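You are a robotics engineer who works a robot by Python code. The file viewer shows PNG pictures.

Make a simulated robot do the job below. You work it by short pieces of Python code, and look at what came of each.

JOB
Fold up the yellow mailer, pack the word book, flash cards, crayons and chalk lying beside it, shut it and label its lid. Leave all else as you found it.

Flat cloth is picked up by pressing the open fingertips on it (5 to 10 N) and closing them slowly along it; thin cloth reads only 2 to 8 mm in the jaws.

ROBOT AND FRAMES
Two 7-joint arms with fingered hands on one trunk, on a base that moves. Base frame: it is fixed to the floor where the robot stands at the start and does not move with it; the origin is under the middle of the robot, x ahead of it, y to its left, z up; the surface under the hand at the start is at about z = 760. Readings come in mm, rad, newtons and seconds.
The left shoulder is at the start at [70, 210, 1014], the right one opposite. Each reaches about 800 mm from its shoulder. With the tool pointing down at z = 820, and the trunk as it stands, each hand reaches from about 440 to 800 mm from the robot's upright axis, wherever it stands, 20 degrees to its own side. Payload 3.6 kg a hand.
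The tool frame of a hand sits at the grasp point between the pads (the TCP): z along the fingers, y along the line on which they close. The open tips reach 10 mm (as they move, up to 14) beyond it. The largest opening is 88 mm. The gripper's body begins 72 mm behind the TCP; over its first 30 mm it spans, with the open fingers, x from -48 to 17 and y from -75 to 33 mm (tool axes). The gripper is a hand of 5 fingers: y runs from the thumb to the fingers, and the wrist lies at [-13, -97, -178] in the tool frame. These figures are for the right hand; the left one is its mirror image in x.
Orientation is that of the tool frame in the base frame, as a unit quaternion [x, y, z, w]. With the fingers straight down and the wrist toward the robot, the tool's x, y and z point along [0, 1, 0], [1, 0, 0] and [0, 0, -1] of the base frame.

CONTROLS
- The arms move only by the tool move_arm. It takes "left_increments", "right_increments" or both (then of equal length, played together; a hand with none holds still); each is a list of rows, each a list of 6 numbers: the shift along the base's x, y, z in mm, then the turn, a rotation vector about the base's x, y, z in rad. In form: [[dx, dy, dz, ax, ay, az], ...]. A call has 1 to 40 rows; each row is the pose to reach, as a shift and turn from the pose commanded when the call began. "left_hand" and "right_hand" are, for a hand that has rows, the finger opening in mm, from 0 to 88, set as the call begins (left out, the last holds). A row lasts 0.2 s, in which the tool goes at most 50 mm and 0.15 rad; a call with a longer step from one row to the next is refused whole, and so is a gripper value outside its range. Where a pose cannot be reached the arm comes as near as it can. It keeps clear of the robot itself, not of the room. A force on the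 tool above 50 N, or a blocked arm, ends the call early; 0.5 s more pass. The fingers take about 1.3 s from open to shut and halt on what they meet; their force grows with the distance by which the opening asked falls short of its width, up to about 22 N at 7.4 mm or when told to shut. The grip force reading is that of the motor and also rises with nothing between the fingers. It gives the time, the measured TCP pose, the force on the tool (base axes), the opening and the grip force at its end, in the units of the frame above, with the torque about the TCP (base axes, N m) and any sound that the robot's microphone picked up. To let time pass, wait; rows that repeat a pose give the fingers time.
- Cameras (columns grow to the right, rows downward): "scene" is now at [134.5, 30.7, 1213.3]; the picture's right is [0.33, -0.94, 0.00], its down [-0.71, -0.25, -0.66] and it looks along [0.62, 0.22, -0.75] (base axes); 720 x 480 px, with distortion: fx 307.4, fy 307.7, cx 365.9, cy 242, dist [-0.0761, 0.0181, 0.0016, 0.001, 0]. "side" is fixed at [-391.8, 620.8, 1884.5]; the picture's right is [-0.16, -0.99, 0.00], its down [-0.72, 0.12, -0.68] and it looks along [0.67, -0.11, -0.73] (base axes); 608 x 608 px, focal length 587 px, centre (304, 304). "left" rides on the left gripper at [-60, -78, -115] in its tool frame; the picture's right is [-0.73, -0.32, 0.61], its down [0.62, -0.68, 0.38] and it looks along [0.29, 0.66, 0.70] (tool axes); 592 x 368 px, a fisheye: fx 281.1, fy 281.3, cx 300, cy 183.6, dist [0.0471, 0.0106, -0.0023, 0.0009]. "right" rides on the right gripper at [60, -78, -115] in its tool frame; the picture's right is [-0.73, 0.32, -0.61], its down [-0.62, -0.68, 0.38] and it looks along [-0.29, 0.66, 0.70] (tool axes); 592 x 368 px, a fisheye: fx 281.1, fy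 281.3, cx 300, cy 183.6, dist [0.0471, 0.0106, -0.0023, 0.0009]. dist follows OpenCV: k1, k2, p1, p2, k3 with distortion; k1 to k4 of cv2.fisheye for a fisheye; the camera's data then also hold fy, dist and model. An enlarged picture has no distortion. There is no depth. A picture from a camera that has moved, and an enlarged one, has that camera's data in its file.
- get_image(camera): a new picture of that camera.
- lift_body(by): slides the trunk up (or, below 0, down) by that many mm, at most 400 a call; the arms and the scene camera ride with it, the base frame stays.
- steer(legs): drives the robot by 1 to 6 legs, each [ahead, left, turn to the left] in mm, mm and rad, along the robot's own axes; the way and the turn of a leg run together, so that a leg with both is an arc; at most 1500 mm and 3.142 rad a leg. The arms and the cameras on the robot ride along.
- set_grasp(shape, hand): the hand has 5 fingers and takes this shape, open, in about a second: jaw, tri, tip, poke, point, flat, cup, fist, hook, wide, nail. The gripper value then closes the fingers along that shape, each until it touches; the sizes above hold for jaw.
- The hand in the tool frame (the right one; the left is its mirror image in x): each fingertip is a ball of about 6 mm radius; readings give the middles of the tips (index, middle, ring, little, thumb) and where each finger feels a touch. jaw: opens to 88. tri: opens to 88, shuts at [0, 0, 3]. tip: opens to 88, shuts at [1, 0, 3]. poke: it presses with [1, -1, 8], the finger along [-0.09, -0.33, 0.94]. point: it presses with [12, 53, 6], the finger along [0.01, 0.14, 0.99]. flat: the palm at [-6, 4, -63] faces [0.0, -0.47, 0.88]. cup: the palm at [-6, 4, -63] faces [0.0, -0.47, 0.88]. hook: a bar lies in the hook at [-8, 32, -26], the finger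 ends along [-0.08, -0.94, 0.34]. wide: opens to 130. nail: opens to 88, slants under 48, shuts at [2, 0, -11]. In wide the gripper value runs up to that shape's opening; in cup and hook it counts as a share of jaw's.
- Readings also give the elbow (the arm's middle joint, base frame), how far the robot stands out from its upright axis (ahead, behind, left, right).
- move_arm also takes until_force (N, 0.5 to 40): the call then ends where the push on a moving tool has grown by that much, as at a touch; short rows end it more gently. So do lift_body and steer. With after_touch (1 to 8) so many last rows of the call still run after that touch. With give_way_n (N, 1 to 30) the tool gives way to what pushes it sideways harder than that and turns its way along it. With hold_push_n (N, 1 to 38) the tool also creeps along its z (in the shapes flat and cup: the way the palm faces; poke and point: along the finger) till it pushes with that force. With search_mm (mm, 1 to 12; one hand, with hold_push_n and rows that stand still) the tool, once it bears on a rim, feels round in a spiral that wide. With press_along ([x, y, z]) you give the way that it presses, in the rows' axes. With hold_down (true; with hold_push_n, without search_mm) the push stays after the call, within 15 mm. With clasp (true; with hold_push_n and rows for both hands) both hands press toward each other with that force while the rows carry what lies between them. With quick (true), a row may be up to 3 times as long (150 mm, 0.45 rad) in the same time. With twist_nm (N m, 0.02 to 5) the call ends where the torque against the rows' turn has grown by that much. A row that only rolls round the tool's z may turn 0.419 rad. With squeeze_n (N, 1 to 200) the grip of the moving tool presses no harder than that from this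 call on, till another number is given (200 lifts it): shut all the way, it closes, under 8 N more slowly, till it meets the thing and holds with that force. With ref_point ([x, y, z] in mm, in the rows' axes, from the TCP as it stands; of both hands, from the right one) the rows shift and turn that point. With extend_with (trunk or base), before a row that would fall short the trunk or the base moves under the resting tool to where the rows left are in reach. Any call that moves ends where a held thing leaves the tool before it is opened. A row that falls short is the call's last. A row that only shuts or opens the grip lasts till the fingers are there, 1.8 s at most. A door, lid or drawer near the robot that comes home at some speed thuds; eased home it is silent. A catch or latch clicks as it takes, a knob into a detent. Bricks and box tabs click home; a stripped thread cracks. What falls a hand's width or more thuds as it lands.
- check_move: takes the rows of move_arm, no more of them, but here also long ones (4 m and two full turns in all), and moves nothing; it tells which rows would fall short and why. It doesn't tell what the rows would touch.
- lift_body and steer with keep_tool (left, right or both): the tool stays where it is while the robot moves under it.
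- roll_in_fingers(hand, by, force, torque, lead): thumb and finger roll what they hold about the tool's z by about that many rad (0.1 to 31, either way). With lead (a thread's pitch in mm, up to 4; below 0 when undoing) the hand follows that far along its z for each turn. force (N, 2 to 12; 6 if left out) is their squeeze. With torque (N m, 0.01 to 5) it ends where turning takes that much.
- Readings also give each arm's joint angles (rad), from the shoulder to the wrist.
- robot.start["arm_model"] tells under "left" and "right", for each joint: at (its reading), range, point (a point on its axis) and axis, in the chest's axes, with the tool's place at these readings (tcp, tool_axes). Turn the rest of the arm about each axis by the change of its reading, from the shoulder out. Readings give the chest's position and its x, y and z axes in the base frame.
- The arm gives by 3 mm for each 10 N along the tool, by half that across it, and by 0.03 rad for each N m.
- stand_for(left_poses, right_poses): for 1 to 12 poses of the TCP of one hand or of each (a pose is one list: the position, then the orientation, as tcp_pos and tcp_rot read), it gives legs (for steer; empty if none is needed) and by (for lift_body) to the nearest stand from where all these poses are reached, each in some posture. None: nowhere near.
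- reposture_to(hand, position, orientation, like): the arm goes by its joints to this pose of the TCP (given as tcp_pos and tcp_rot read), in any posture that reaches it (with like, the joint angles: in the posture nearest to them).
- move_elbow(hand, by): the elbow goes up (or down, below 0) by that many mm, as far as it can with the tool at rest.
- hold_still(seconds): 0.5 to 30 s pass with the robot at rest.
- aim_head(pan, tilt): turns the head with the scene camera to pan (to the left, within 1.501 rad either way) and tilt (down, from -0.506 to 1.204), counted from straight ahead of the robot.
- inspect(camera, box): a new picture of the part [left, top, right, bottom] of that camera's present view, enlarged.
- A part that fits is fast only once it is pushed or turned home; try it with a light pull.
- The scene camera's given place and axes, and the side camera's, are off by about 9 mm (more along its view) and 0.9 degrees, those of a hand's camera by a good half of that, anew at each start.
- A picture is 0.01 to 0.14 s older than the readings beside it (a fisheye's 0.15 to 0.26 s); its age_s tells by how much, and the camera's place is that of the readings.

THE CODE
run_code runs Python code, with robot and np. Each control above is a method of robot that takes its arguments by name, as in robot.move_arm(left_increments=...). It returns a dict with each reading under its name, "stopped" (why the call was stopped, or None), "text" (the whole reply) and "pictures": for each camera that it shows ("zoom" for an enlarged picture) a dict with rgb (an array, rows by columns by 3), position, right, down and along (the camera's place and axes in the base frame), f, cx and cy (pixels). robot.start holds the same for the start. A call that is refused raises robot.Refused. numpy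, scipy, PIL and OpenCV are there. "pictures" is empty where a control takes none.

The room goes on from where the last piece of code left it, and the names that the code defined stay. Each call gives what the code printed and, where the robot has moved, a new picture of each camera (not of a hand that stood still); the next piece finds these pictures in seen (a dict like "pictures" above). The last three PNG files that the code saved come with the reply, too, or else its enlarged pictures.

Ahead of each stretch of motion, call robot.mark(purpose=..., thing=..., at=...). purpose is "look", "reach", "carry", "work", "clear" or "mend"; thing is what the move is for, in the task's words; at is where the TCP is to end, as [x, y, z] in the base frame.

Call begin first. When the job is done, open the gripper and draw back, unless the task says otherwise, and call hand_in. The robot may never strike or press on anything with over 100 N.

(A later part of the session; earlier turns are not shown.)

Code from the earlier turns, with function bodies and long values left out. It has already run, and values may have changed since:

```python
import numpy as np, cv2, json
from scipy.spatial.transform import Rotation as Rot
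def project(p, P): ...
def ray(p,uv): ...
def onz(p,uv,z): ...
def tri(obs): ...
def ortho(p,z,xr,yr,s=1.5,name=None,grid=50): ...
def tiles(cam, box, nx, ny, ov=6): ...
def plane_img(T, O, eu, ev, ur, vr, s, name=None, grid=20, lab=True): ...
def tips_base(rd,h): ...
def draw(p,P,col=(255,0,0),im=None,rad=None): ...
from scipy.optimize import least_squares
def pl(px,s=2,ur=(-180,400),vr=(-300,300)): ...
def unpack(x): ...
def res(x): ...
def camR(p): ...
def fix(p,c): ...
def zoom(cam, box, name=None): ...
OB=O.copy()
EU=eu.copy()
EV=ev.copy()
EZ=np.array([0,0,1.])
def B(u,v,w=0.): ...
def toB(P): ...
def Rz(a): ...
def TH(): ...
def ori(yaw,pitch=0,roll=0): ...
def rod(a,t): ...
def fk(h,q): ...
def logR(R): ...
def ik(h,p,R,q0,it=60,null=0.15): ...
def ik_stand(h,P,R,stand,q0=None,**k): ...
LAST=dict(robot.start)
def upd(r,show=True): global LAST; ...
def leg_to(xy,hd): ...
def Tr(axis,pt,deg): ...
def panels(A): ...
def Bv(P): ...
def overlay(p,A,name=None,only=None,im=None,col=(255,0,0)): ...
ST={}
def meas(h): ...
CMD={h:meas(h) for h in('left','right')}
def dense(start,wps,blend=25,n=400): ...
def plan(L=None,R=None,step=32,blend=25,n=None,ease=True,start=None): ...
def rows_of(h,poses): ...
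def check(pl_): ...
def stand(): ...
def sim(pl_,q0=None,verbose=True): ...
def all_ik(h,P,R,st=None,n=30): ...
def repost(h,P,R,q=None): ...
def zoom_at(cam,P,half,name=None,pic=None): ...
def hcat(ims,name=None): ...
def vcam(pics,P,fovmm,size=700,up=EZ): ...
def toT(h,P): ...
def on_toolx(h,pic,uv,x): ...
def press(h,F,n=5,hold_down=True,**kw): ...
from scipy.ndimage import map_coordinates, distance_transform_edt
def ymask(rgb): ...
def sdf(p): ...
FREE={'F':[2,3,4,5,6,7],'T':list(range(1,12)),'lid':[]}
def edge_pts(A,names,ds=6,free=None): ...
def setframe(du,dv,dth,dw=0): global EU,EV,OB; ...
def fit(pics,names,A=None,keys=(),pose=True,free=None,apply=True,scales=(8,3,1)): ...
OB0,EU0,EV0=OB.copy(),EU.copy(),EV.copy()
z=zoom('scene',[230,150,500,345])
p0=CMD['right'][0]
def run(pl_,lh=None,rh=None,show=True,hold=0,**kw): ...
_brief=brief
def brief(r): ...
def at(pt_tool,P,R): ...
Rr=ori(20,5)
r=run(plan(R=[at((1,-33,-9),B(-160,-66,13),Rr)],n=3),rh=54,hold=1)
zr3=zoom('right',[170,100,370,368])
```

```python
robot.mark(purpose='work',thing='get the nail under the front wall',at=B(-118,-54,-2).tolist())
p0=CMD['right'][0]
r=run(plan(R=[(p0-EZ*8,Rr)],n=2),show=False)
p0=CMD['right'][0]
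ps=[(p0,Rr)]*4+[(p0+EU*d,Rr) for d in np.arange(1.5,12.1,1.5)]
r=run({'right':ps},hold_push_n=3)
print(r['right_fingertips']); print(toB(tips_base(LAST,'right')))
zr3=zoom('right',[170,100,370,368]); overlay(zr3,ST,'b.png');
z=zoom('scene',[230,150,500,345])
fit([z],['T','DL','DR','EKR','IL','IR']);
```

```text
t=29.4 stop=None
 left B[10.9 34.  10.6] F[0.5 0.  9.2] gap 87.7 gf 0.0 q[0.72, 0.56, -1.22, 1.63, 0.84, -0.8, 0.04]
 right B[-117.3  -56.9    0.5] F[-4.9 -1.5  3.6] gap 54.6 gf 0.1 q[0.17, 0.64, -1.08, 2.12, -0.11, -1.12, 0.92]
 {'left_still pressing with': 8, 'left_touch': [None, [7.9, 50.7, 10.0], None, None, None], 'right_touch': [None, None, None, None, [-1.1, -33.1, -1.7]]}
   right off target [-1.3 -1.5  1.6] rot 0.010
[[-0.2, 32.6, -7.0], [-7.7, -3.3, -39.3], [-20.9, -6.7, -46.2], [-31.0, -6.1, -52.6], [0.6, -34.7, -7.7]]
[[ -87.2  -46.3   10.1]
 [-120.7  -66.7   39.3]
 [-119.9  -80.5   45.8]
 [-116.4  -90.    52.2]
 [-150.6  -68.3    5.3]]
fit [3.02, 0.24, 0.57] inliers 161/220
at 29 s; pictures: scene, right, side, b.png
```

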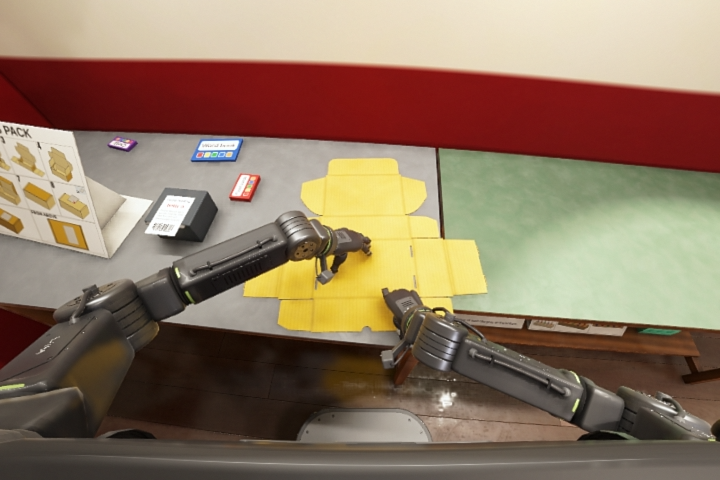

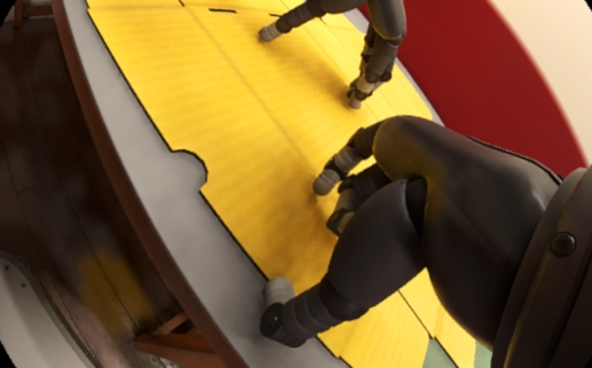

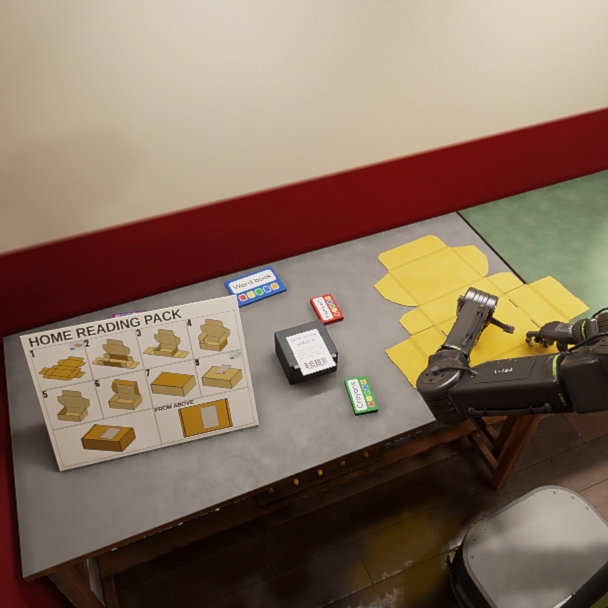

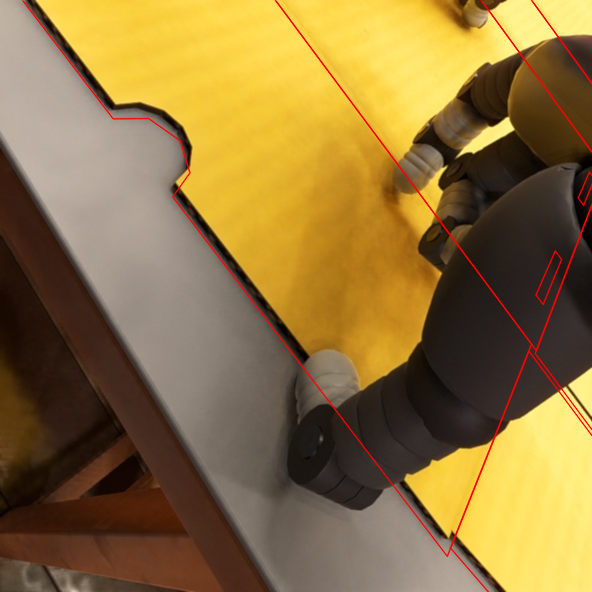

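```python
robot.mark(purpose='work',thing='lift the front wall by its edge',at=B(-117,-56,9).tolist())
p0=CMD['right'][0]
r=run(plan(R=[(p0+EZ*4+EU*0.6,Rr),(p0+EZ*11+EU*1.8,Rr)],n=5,ease=False,blend=0))
print(r['right_fingertips']); print(toB(tips_base(LAST,'right')))
zr3=zoom('right',[170,100,370,368]); overlay(zr3,ST,'b.png');
```

```text
t=31.0 stop=None
 left B[ 7.6 33.  10.6] F[0.6 0.6 8.6] gap 87.5 gf 0.1 q[0.72, 0.56, -1.22, 1.63, 0.83, -0.8, 0.04]
 right B[-117.8  -55.4   11.6] F[-0.1  0.4  0.3] gap 54.6 gf 0.0 q[0.18, 0.65, -1.07, 2.15, -0.09, -1.14, 0.91]
 {'left_still pressing with': 8, 'left_touch': [None, [8.3, 51.8, 8.8], None, None, None]}
   right off target [ 0.1 -0.9  0.9] rot 0.006
[[-0.2, 32.6, -7.0], [-7.7, -3.3, -39.3], [-20.9, -6.7, -46.2], [-31.0, -6.1, -52.6], [-0.6, -32.2, -7.7]]
[[ -87.7  -45.1   21.4]
 [-121.5  -65.1   50.4]
 [-120.9  -78.9   56.9]
 [-117.5  -88.5   63.3]
 [-148.5  -66.9   16.4]]
at 31 s; pictures: scene, right, side, b.png
```

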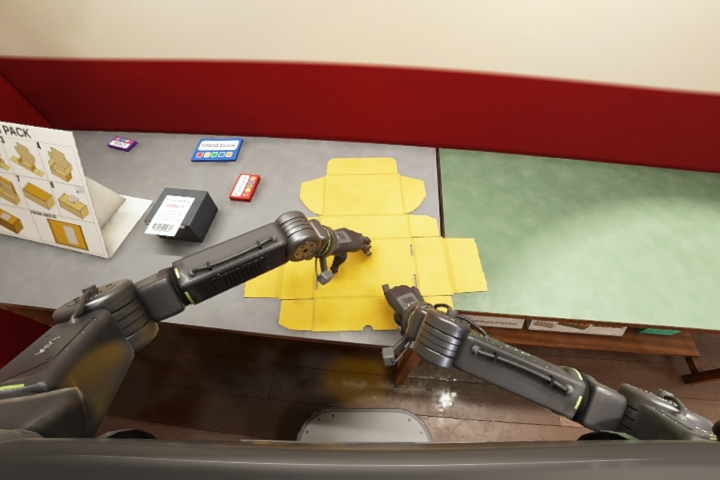

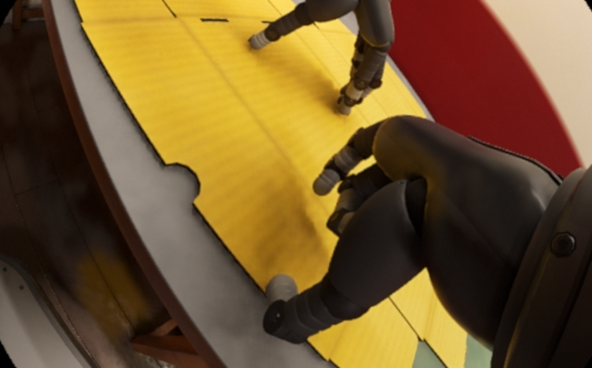

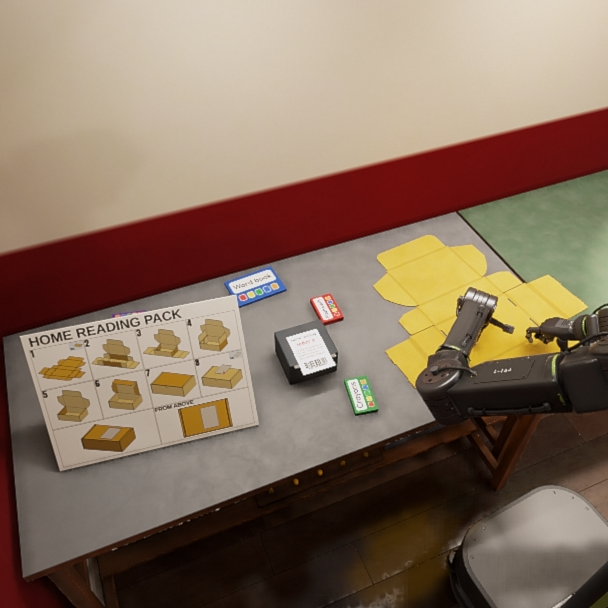

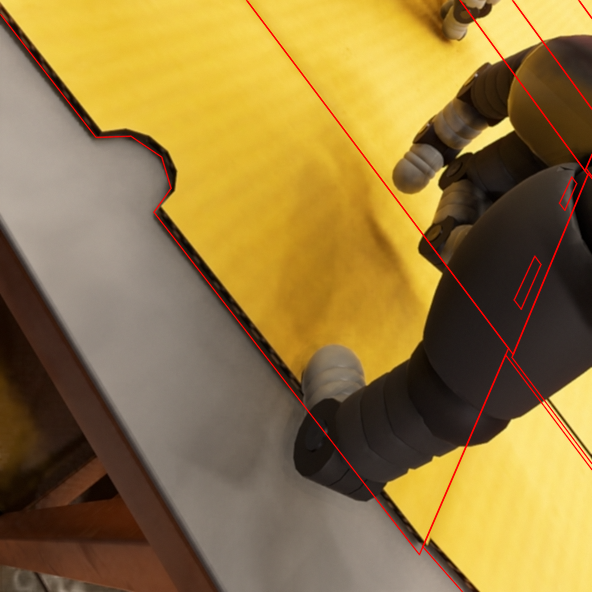

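```python
z=zoom('scene',[230,150,500,345]); fit([z],['T','DL','DR','EKR','IL','IR']);
def toB0(P):
    d=np.asarray(P,float)-OB0; return np.stack([d@EU0,d@EV0,d@EZ],-1)
def B0(u,v,w=0.): return OB0+u*EU0+v*EV0+(w-0.8)*EZ
print('blank at',toB0(OB),np.degrees(TH()-np.arctan2(EU0[1],EU0[0])))
CMD['left']=(meas('left')[0],ori(-56))
robot.mark(purpose='reach',thing='floor of the yellow mailer, to draw it to the table edge',at=B(-32,14,9).tolist())
RL=ori(-45,1)
pl_=plan(L=[(B(2,30,24),ori(-55)),(B(-30,15,24),RL),(B(-32,14,12),RL)],R=[(B(-110,-75,55),ori(25,5)),(B(-40,-230,100),ori(55,8)),(B(60,-290,95),ori(65,10))],blend=10)
sim(pl_)
# near poses later on
for nm,h,P_,R_ in [('drag end','left',B(-32-137,14,9),RL),('tilt','left',B(-32-137,14,9),Rot.from_rotvec(-EV*0.35).as_matrix()@RL)]:
    q,ep,er,mg,pts=ik_stand(h,P_,R_,stand(),LAST[h+'_joint angles']); print(nm,np.round(q,2).tolist(),round(ep,1),round(mg,2))
r=run(pl_,rh=88)
r=upd(robot.set_grasp(shape='flat',hand='right'),False); print(r['right_fingertips'],r['right_finger_gap'])
```

```text
fit [2.52, -0.4, 0.71] inliers 166/220
blank at [ 9.8 -1.4 -0.8] 1.9583750700754232
sim left rows 13 bad [] min margin 0.49 at 9 q [0.67, 0.55, -1.29, 1.79, 0.48, -0.91, 0.53] elbow [-219.3  354.9  228.3]
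sim right rows 13 bad [] min margin 0.25 at 2 q [0.82, 0.93, -0.96, 1.25, 1.96, -1.02, -1.25] elbow [-267.9 -433.3  311.8]
drag end [0.35, 0.63, -1.3, 2.16, 0.1, -1.09, 0.69] 0.0 0.32
tilt [-0.07, 0.54, -1.06, 2.16, -0.44, -0.9, 0.52] 0.0 0.36
t=35.0 stop=None
 left B[-32.6  17.   10.8] F[-0.5  1.9  7.6] gap 87.8 gf 0.2 q[0.57, 0.53, -1.17, 1.8, 0.47, -0.93, 0.41]
 right B[  60.6 -287.6   96.2] F[ 0.4 -0.4 -0.4] gap 86.1 gf 0.0 q[0.85, 0.96, -1.02, 1.26, 2.0, -0.99, -1.25]
 {'left_touch': [None, [8.2, 52.2, 10.4], None, None, [-0.5, -51.0, 6.7]]}
   left off target [-0.6  3.  -1.2] rot 0.019
   right off target [0.6 2.4 1.2] rot 0.010
[[9.0, 78.4, -17.6], [-9.0, 85.4, -13.3], [-26.5, 75.8, -15.4], [-47.0, 55.1, -23.0], [41.0, 43.4, -37.0]] 0.0
at 36 s; pictures: scene, right, left, side, 108_zoom.png
```

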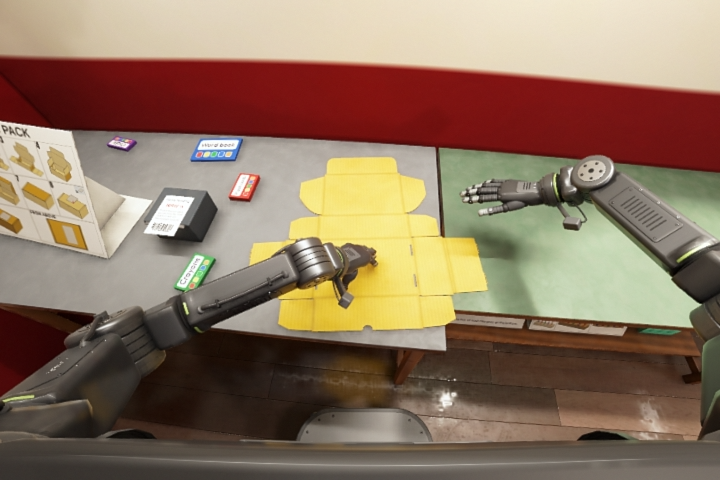

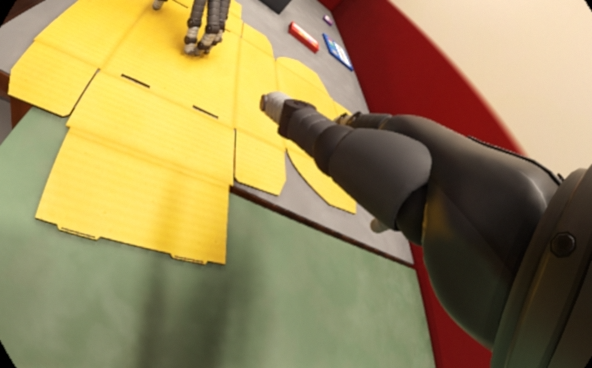

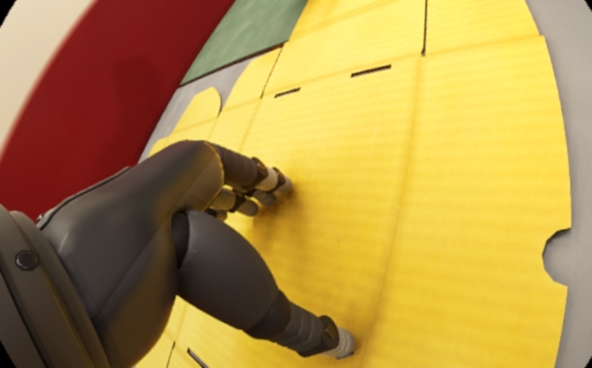

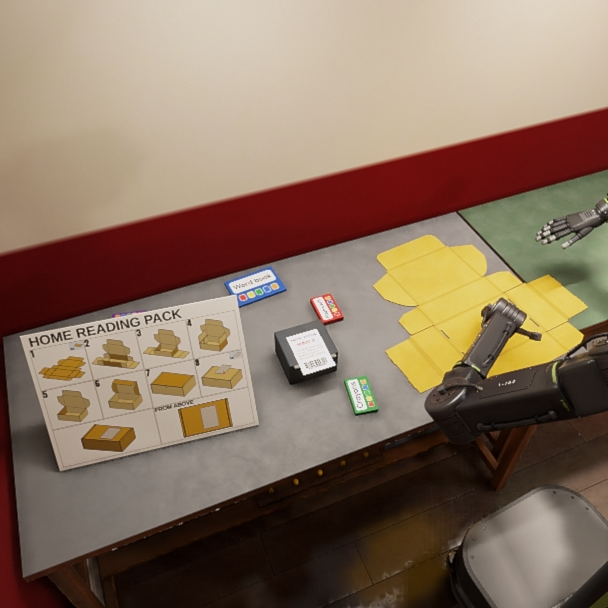

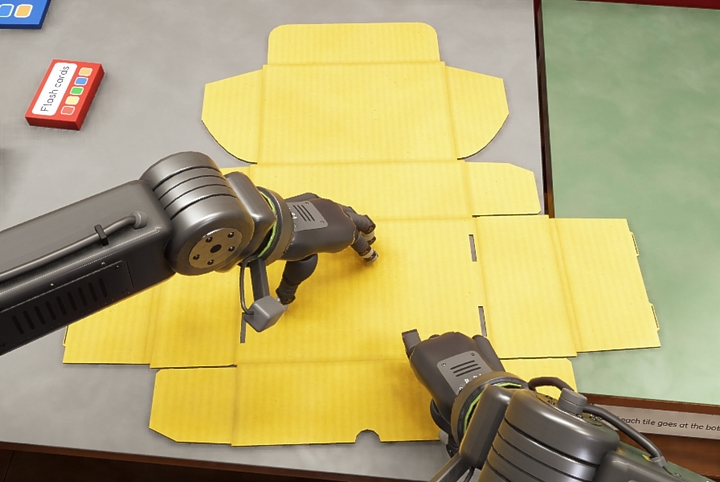

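```python
z=zoom('scene',[230,150,500,345]); fit([z],['T','DL','DR','EKR','IR','EFR','F']); print('blank at',toB0(OB))
print(toB(tips_base(LAST,'left')))
CMD['left']=(CMD['left'][0]-EZ*3.5,CMD['left'][1])
p0,R0=CMD['left']
robot.mark(purpose='work',thing='draw the yellow mailer to the table edge',at=(p0-EU0*141).tolist())
pl_=plan(L=[(p0-EU0*141,R0)],step=14)
check(pl_)
r=run(pl_,hold_push_n=7)
print(toB0(tips_base(LAST,'left')))
```

```text
fit [0.01, -0.17, -0.02] inliers 200/233
blank at [ 9.8 -1.6 -0.8]
[[ -2.2 -21.8  10. ]
 [  8.3 -12.8   9.1]
 [ 18.6  -2.3  12.1]
 [ 26.2   7.4  28.7]
 [-67.5  53.6   9.1]]
check: every row is in reach
left fingertips at the last pose, as now bent (base frame): [[368.0, -64.0, 768.0], [375.0, -52.0, 767.0], [381.0, -39.0, 770.0], [384.0, -26.0, 786.0], [282.0, -18.0, 767.0]]
t=41.4 stop=None
 left B[-171.8   19.     8.3] F[ 3.2 -0.4  7.3] gap 82.0 gf 0.1 q[0.26, 0.64, -1.22, 2.18, 0.09, -1.08, 0.61]
 right B[  61.1 -289.3   95.3] F[-0.7  0.8  0.2] gap 0.0 gf 0.1 q[0.85, 0.96, -1.02, 1.26, 2.0, -0.99, -1.25]
 {'left_touch': [None, [7.8, 55.6, 9.0], None, None, None]}
   left off target [ 1.2  0.1 -0.2] rot 0.018
[[-130.6  -26.3    6.9]
 [-117.3  -17.3    6.8]
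 [-110.5   -6.     9.1]
 [-103.5    4.    25.7]
 [-198.8   46.5    5.6]]
at 41 s; pictures: scene, left, side, 112_zoom.png
```

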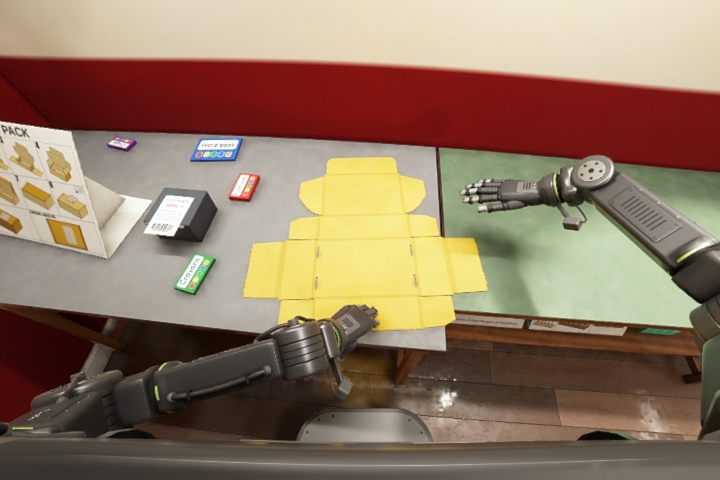

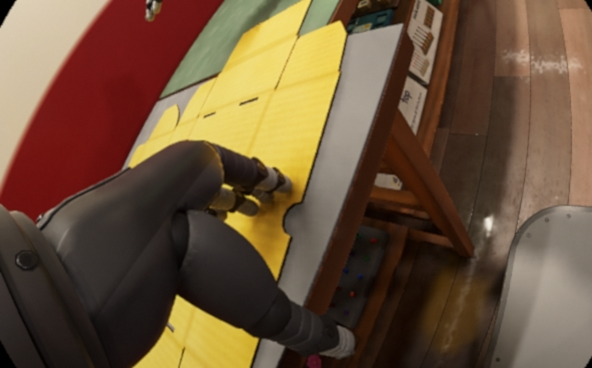

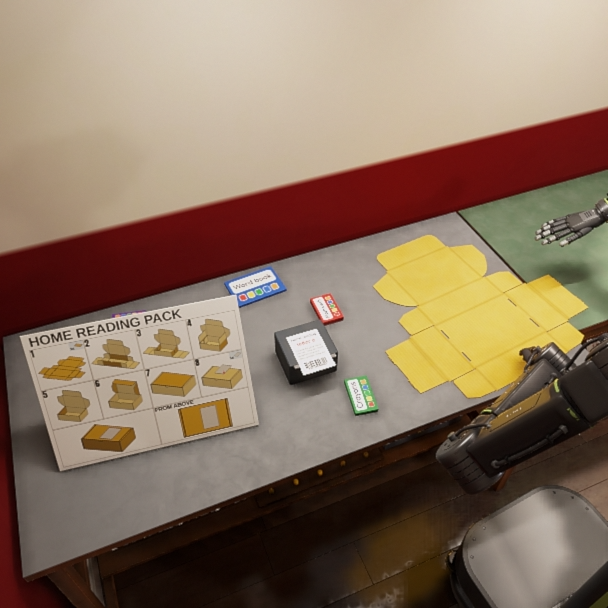

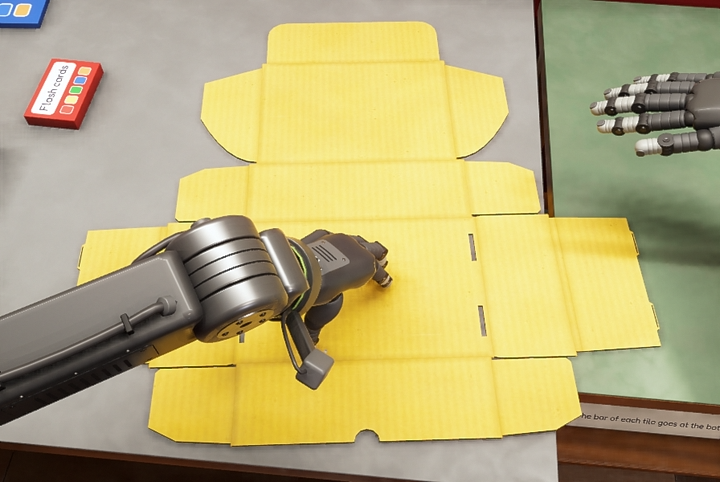

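```python
z=zoom('scene',[230,150,500,345]); fit([z],['T','DL','DR','EKR','EKL','IR','IL','EFR']); print('blank at',toB0(OB))
MID_L=np.array([9,50,2.7]); MID_F=np.array([-9,85.4,-13.3])
RL=ori(-25,-6); RR=ori(60,0)
p0,R0=CMD['left']
robot.mark(purpose='mend',thing='rear edges of both wings of the yellow mailer',at=at(MID_L,B(84,235,8),RL)[0].tolist())
pl_=plan(L=[(p0+EZ*22+EU*5,R0),at(MID_L,B(60,200,40),RL),at(MID_L,B(84,235,22),RL),at(MID_L,B(84,235,8),RL)],R=[at(MID_F,B(86,-235,40),RR),at(MID_F,B(84,-235,8),RR)],blend=15)
q=sim(pl_)
end={h:pl_[h][-1] for h in pl_}
sim(plan(L=[(end['left'][0]-EU0*149,RL)],R=[(end['right'][0]-EU0*149,RR)],start=end),q)
r=run(pl_,lh=88,hold=1)
print(toB(tips_base(LAST,'left')),toB(tips_base(LAST,'right')))
```

```text
fit [-0.27, 0.69, -0.07] inliers 205/258
blank at [ 9.5 -0.9 -0.8]
sim left rows 14 bad [] min margin 0.27 at 1 q [0.73, 0.97, -1.21, 1.67, 0.87, -0.77, 0.4] elbow [-252.6  455.   300.1]
sim right rows 14 bad [] min margin 0.42 at 0 q [0.67, 0.87, -0.98, 1.19, 1.75, -0.88, -1.17] elbow [-275.3 -421.8  279.4]
sim left rows 6 bad [] min margin 0.35 at 5 q [0.4, 1.27, -1.19, 2.17, 0.43, -0.74, 0.84] elbow [-334.3  505.8  336.4]
sim right rows 6 bad [] min margin 0.57 at 0 q [0.26, 1.27, -0.94, 1.79, 1.71, -0.55, -1.01] elbow [-378.4 -485.   333.3]
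t=45.0 stop=None
 left B[ 35.7 251.3  14.1] F[-0.2 -0.7 -0.6] gap 82.1 gf 0.0 q[0.56, 0.92, -0.95, 1.66, 0.86, -0.85, 0.26]
 right B[  33.  -302.5   -6.1] F[ 0.4 -0.1 -0.4] gap 0.0 gf 0.2 q[0.73, 0.9, -1.1, 1.19, 1.83, -0.83, -1.19]
   left off target [ 0.4  3.6 -1.8] rot 0.018
   right off target [-0.5  2.  -0.8] rot 0.009
[[ 77.1 225.1   6.8]
 [ 83.3 237.9   4.7]
 [ 90.3 250.5   8.7]
 [ 96.1 261.3  25.3]
 [ -9.3 273.4  19.1]] [[  63.8 -229.4   11.8]
 [  85.2 -229.9   10.5]
 [  97.6 -244.7   14.1]
 [ 105.7 -271.5   23.7]
 [  26.5 -245.1   34.1]]
at 45 s; pictures: scene, right, left, side, 116_zoom.png
```

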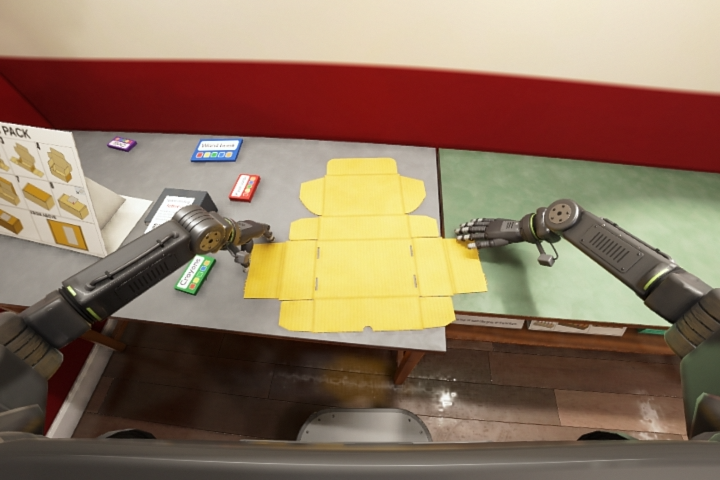

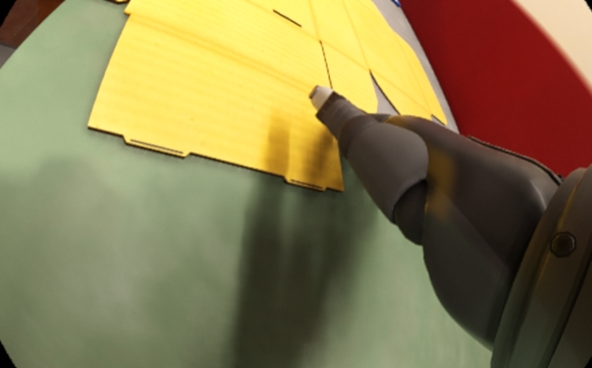

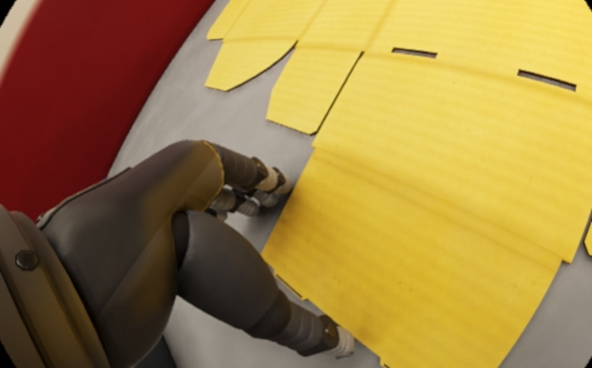

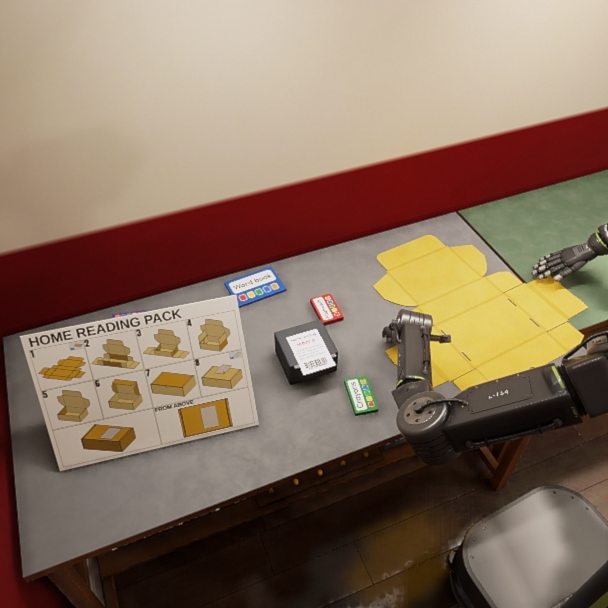

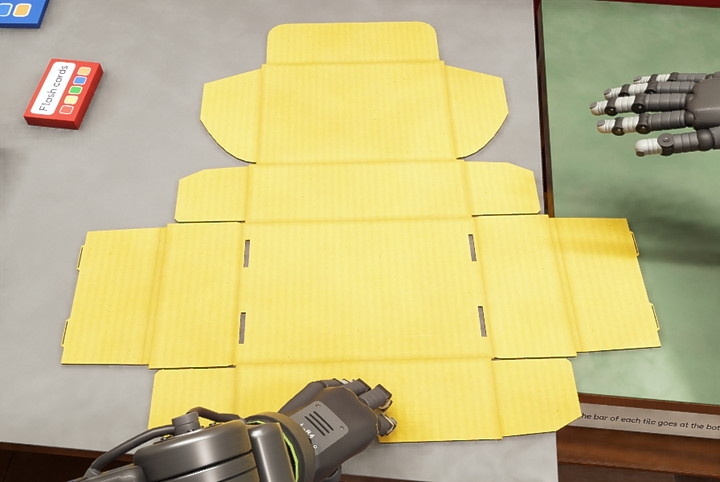

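```python
def sync(h,g=0.8):
    p,R=meas(h); p0,R0=CMD[h]
    CMD[h]=(p0+g*(p-p0),Rot.from_rotvec(g*logR(R@R0.T)).as_matrix()@R0)
sync('left'); sync('right',0.6)
RR=ori(60,0,7); RL=CMD['left'][1]
pl0=CMD['left'][0]-EZ*1; pr0=at(MID_F,CMD['right'][0]+CMD['right'][1]@MID_F-EZ*4,RR)[0]
robot.mark(purpose='work',thing='draw the yellow mailer to the table edge by its wings',at=(pl0-EU0*147).tolist())
ds=[0,0,0,0,3,7,13,22,34,48,62,76,90,104,117,128,137,143,147]
pl_={'left':[(pl0-EU0*d,RL) for d in ds],'right':[(pr0-EU0*(d*149/147),RR) for d in ds]}
r=run(pl_,hold_push_n=3,press_along=[0,0,-1])
print(toB0(tips_base(LAST,'left')),toB0(tips_base(LAST,'right')))
```

```text
t=49.4 stop=None
 left B[-110.9  255.6   12.7] F[ 2.3 -1.2  4.3] gap 79.5 gf 0.1 q[0.16, 1.22, -0.89, 2.14, 0.49, -0.76, 0.68]
 right B[-117.2 -296.8  -14.8] F[ 1.9 -0.7  4.3] gap 80.7 gf 0.1 q[0.39, 1.23, -1.06, 1.68, 1.91, -0.64, -1.12]
 {'left_touch': [[-6.7, 50.8, 6.8], [8.7, 45.7, 7.7], None, None, None], 'right_touch': [None, [-9.5, 89.8, -12.4], None, None, None]}
   left off target [ 0.4  0.2 -0.8] rot 0.011
   right off target [-0.2  0.9 -6.6] rot 0.009
[[ -69.7  227.7    3.5]
 [ -61.6  239.3    3.7]
 [ -55.   251.9    7.1]
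 [ -49.7  262.9   23.7]
 [-155.4  271.6   16.3]] [[ -65.2 -226.1    7.6]
 [ -45.2 -227.4    0.8]
 [ -33.3 -242.7    1.4]
 [ -23.5 -269.7    8.6]
 [-101.9 -246.6   28.4]]
at 50 s; pictures: scene, right, left, side
```

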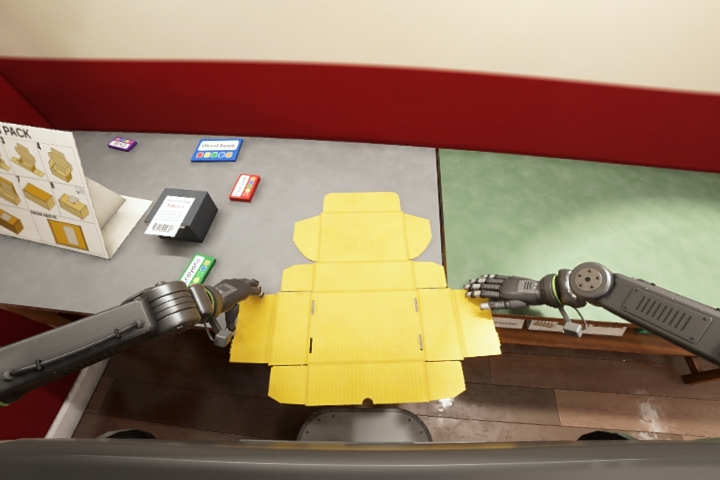

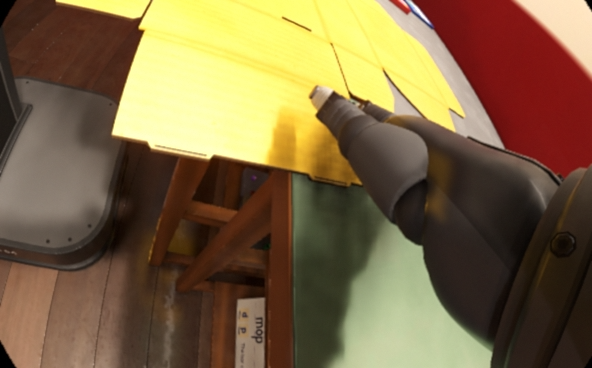

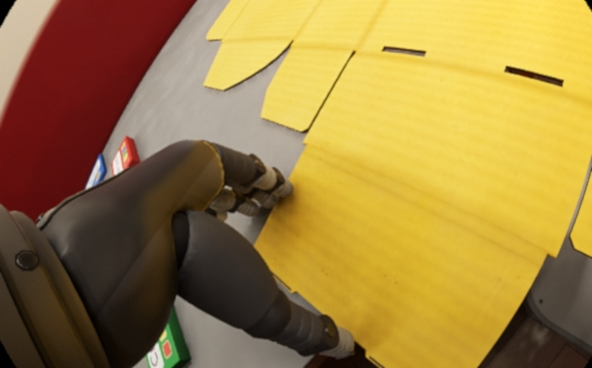

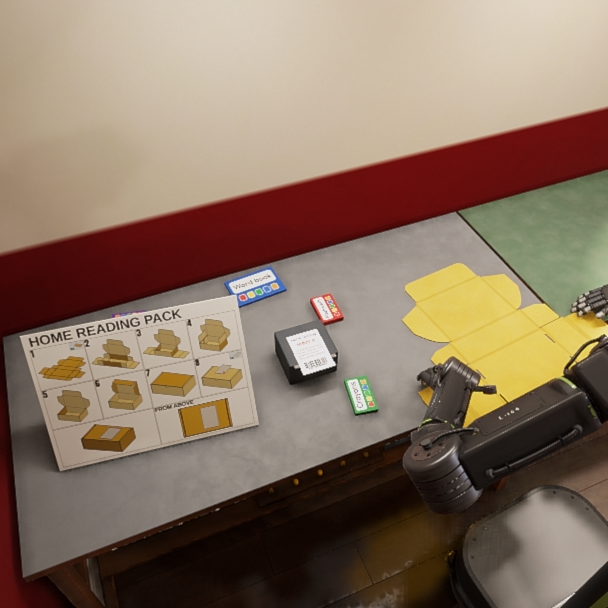

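```python
setframe(-141,4.8,0)
z=zoom('scene',[215,185,515,415]); fit([z],['T','DL','DR','EKR','EKL','IR','IL']); print('blank at',toB0(OB),np.degrees(TH()-np.arctan2(EU0[1],EU0[0])))
fit([z],['F','EFL','EFR'],keys=['F'],pose=False)
overlay(z,ST,'a.png')
E1,E2=B0(-142,300,-1.7),B0(-180.5,-160,-1.7)
print('edge in blank frame',toB(E1),toB(E2))
print(toB(tips_base(LAST,'left')),toB(tips_base(LAST,'right')))
zz=zoom('right',[60,0,420,300],'b.png')
```

```text
fit [0.45, 1.64, 0.02] inliers 179/239
blank at [-131.1    1.    -0.8] 1.8896946149414302
fit [0.2] inliers 63/76
edge in blank frame [ -1.  299.2  -1.7] [ -54.6 -159.3   -1.7]
[[ 68.9 224.6   4.3]
 [ 77.3 235.9   4.5]
 [ 84.4 248.3   7.9]
 [ 90.  259.1  24.5]
 [-15.3 271.2  17.1]] [[  58.4 -229.1    8.4]
 [  78.4 -231.1    1.6]
 [  89.7 -246.7    2.2]
 [  98.6 -274.1    9.4]
 [  21.  -248.4   29.2]]
at 53 s; pictures: a.png, b.png
```

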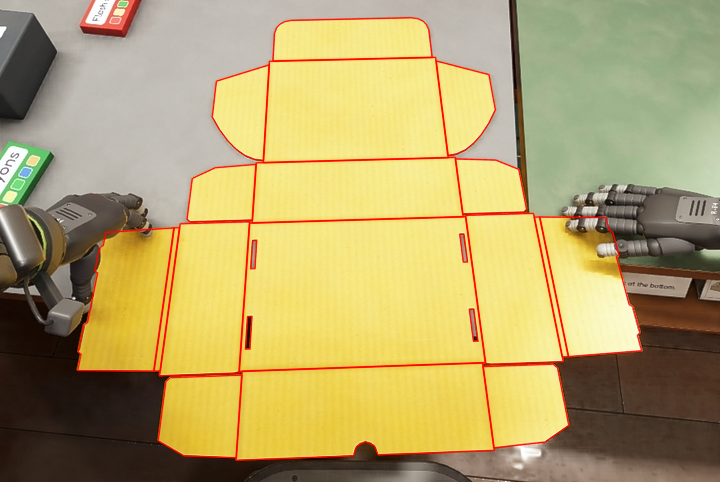

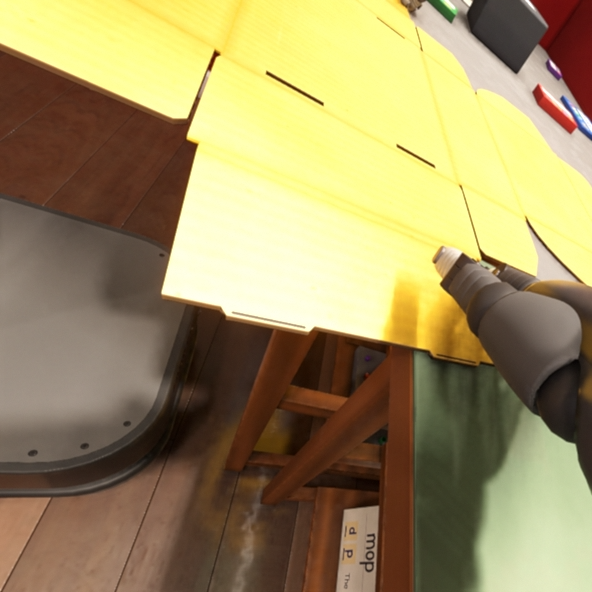

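```python
RL=ori(-45,0.5); RR=ori(65,19)
robot.mark(purpose='reach',thing='floor of the yellow mailer (left), flap of its lid (right)',at=B(-32,14,10).tolist())
pl0,R0=CMD['left']; pr0,R1=CMD['right']
pl_=plan(L=[(pl0+EZ*25,R0),(B(-25,60,40),RL),(B(-32,14,28),RL),(B(-32,14,15),RL)],R=[(pr0+EZ*25+EU*5,R1),at(MID_F,B(200,-215,25),RR),at(MID_F,B(215,-200,10),RR)],blend=15)
q=sim(pl_); check(pl_)
r=run(pl_,lh=88,hold=1)
sync('left');sync('right',0.6)
print(toB(tips_base(LAST,'left')),toB(tips_base(LAST,'right')))
```

```text
sim left rows 11 bad [] min margin 0.20 at 6 q [0.31, 0.64, -1.25, 2.19, 0.11, -1.11, 0.65] elbow [-166.9  375.6  194.5]
sim right rows 11 bad [] min margin 0.38 at 10 q [0.48, 0.65, -0.59, 0.95, 1.92, -1.04, -1.66] elbow [-143.6 -379.5  224.8]
check: every row is in reach
left fingertips at the last pose, as now bent (base frame): [[363.0, -60.0, 773.0], [375.0, -50.0, 773.0], [381.0, -37.0, 777.0], [384.0, -24.0, 793.0], [281.0, -17.0, 775.0]]
right fingertips at the last pose, as now bent (base frame): [[614.0, -155.0, 778.0], [634.0, -148.0, 777.0], [652.0, -157.0, 777.0], [670.0, -179.0, 781.0], [587.0, -192.0, 784.0]]
t=57.0 stop=None
 left B[-32.4  14.7  12.5] F[-0.2  0.4 -0.5] gap 82.1 gf 0.1 q[0.2, 0.61, -1.14, 2.2, 0.1, -1.12, 0.55]
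 right B[ 174.7 -266.1  -29.1] F[ 0.1  0.1 -0.3] gap 80.7 gf 0.0 q[0.55, 0.73, -0.83, 0.98, 2.13, -0.94, -1.69]
   left off target [-0.4  0.7 -2.5] rot 0.003
   right off target [ 0.1 -0.6  1.3] rot 0.008
[[ -0.3 -24.4  10.7]
 [  8.7 -13.7   9.5]
 [ 19.2  -4.1  13. ]
 [ 26.8   5.6  29.5]
 [-68.   50.4  11.5]] [[ 196.3 -198.1   17.7]
 [ 216.7 -199.    15.5]
 [ 231.3 -213.9   16. ]
 [ 239.1 -240.5   19. ]
 [ 157.  -223.    23.7]]
at 57 s; pictures: scene, right, left, side
```

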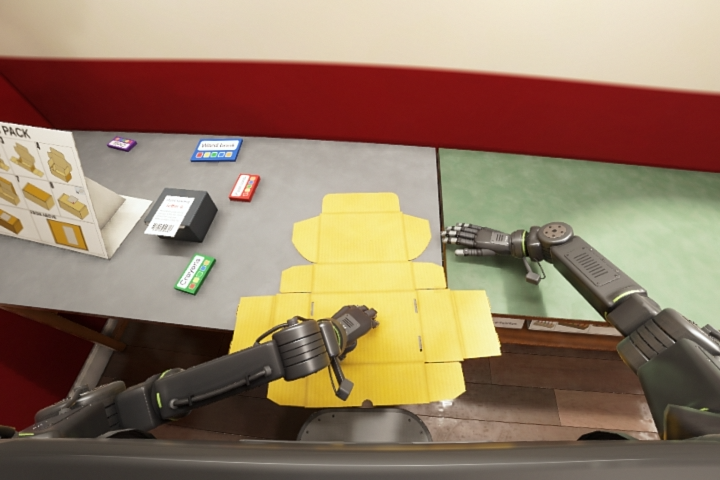

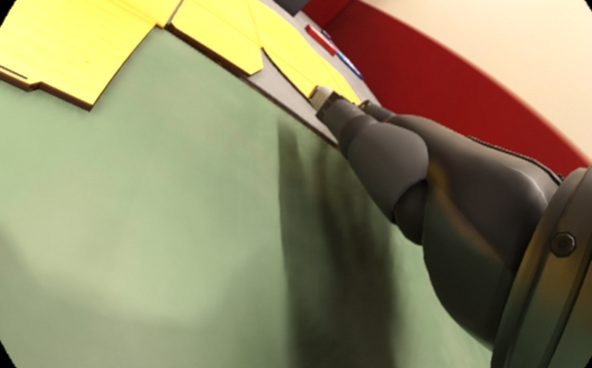

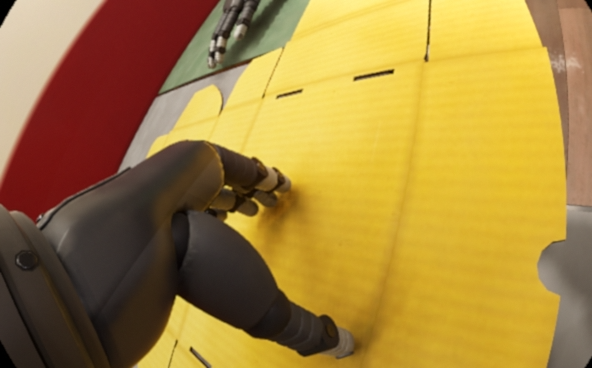

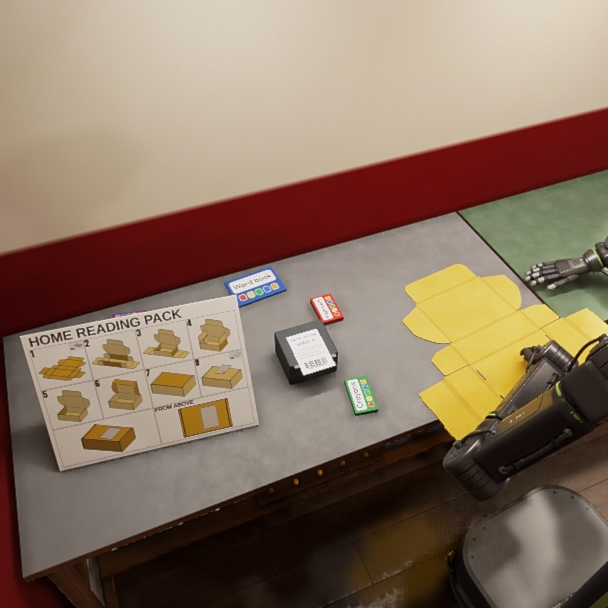

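```python
print(LAST['right_fingertips'])
EDG=(E1-E2)/np.linalg.norm(E1-E2)
def rock(pose,deg):
    R=rod(-EDG,np.radians(deg)); return (E1+R@(pose[0]-E1),R@pose[1])
Lhold=(CMD['left'][0]-EZ*4.0,CMD['left'][1])
print(toB(rock(Lhold,13)[0]+rock(Lhold,13)[1]@np.array([0,-50.4,0.4])))
robot.mark(purpose='work',thing='rock the yellow mailer on the table edge to lift its lid',at=rock(Lhold,13)[0].tolist())
pl_={'left':[(CMD['left'][0]-EZ*2.5,Lhold[1]),Lhold]+[rock(Lhold,a) for a in(2,4.5,7,9.5,11.5,13)]}
r=run(pl_,hold=1)
z=zoom('scene',[215,160,515,415],'a.png'); zs_=zoom('side',[380,230,608,450],'b.png')
```

```text
[[9.6, 82.0, -21.5], [-9.3, 88.8, -17.0], [-28.8, 82.1, -20.0], [-47.2, 63.4, -29.6], [34.6, 46.7, -39.7]]
[-69.2  50.3  -0.6]
t=59.4 stop=None
 left B[-35.3  15.8   9.6] F[-1.9  0.6  2.3] gap 79.8 gf 0.0 q[0.06, 0.63, -1.16, 2.21, -0.27, -0.98, 0.6]
 right B[ 174.5 -266.   -29. ] F[-0.3 -0.2 -0.3] gap 80.7 gf 0.1 q[0.55, 0.73, -0.83, 0.98, 2.13, -0.94, -1.69]
 {'left_touch': [None, None, None, None, [-2.6, -53.9, 5.7]]}
   left off target [-0.5  1.   0.4] rot 0.005
at 60 s; pictures: scene, left, side, a.png, b.png
```

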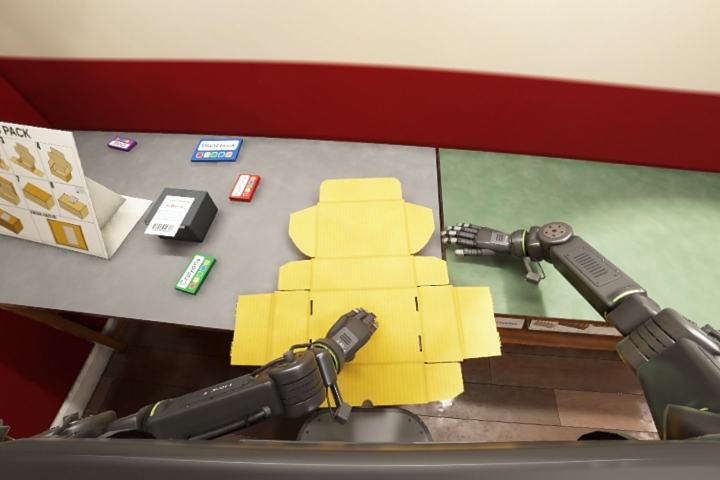

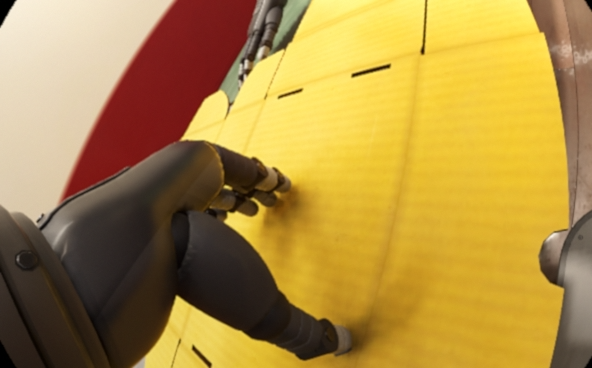

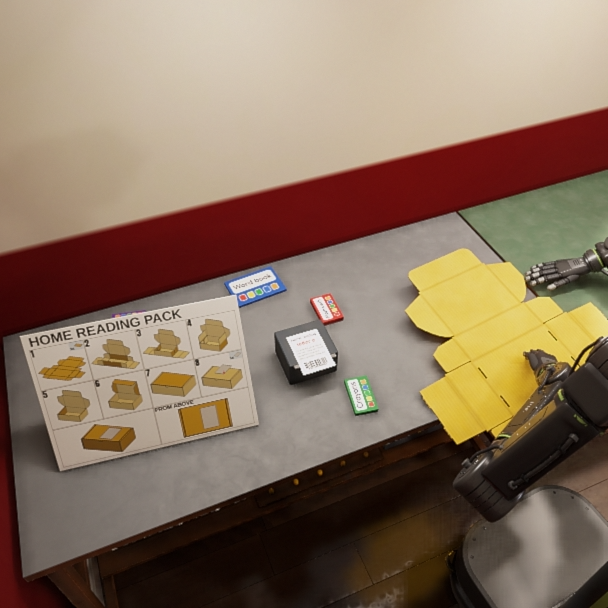

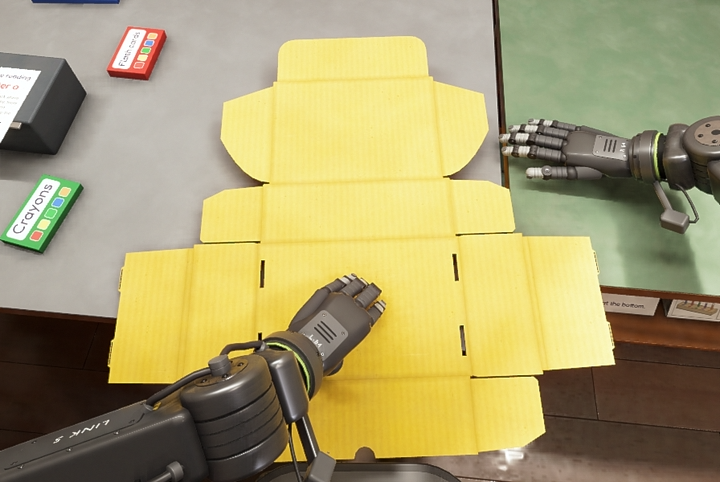

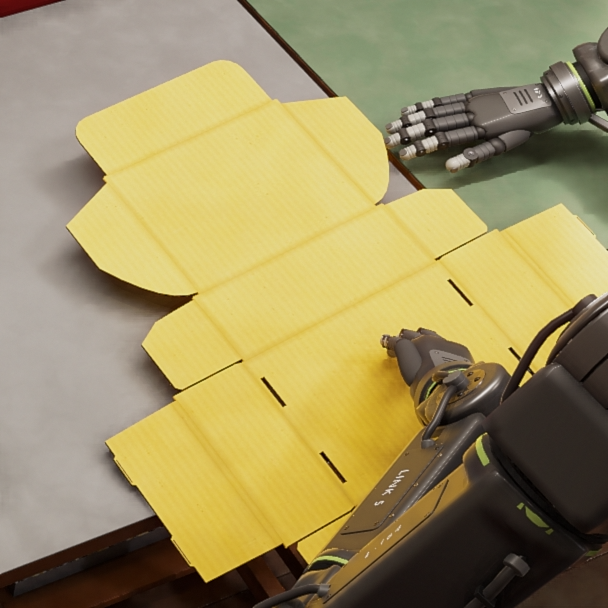

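```python
_panels=panels
def panels(A):
    out=_panels(A); a=A.get('rock',0.)
    if a:
        e=toB(E1); d=toB(E1+EDG)-e; M=Tr(-d,e,a)
        out={n:(P@M[:3,:3].T+M[:3,3],M@Mm) for n,(P,Mm) in out.items()}
    return out
ST={'rock':9,'K':-2,'lid':-1}
fit([z,zs_],['T','DL','DR','EKR','EKL','IR','IL','F','EFR'],keys=['rock','K','lid','T','WL','WR'])
hcat([overlay(z,ST),overlay(zs_,ST)],'a.png')
Pn=panels(ST); print(Pn['DR'][0],Pn['EKR'][0],Pn['lid'][0])
```

```text
fit [0.14, -0.32, 0.01, 10.12, -0.98, -1.7, -0.79, 0.29, -0.26] inliers 329/592
[[ 151.4 -107.1   34.1]
 [ 153.1 -117.6   34.5]
 [ 158.3 -128.6   35.4]
 [ 167.  -139.6   36.7]
 [ 179.  -150.6   38.5]
 [ 194.4 -161.6   40.7]
 [ 213.2 -172.3   43.4]
 [ 266.8 -172.2   50.3]
 [ 290.7 -107.    52.1]] [[  77.7 -115.4   22.6]
 [  77.6 -183.2   23.9]
 [  81.1 -186.9   24.6]
 [ 130.4 -186.8   32.5]
 [ 143.3 -162.1   34. ]
 [ 146.4 -115.3   33.5]] [[ 148.4 -107.1   33.7]
 [ 148.8  107.8   29.3]
 [ 297.   107.9   48.4]
 [ 296.6 -107.    52.8]]
at 60 s; pictures: a.png
```

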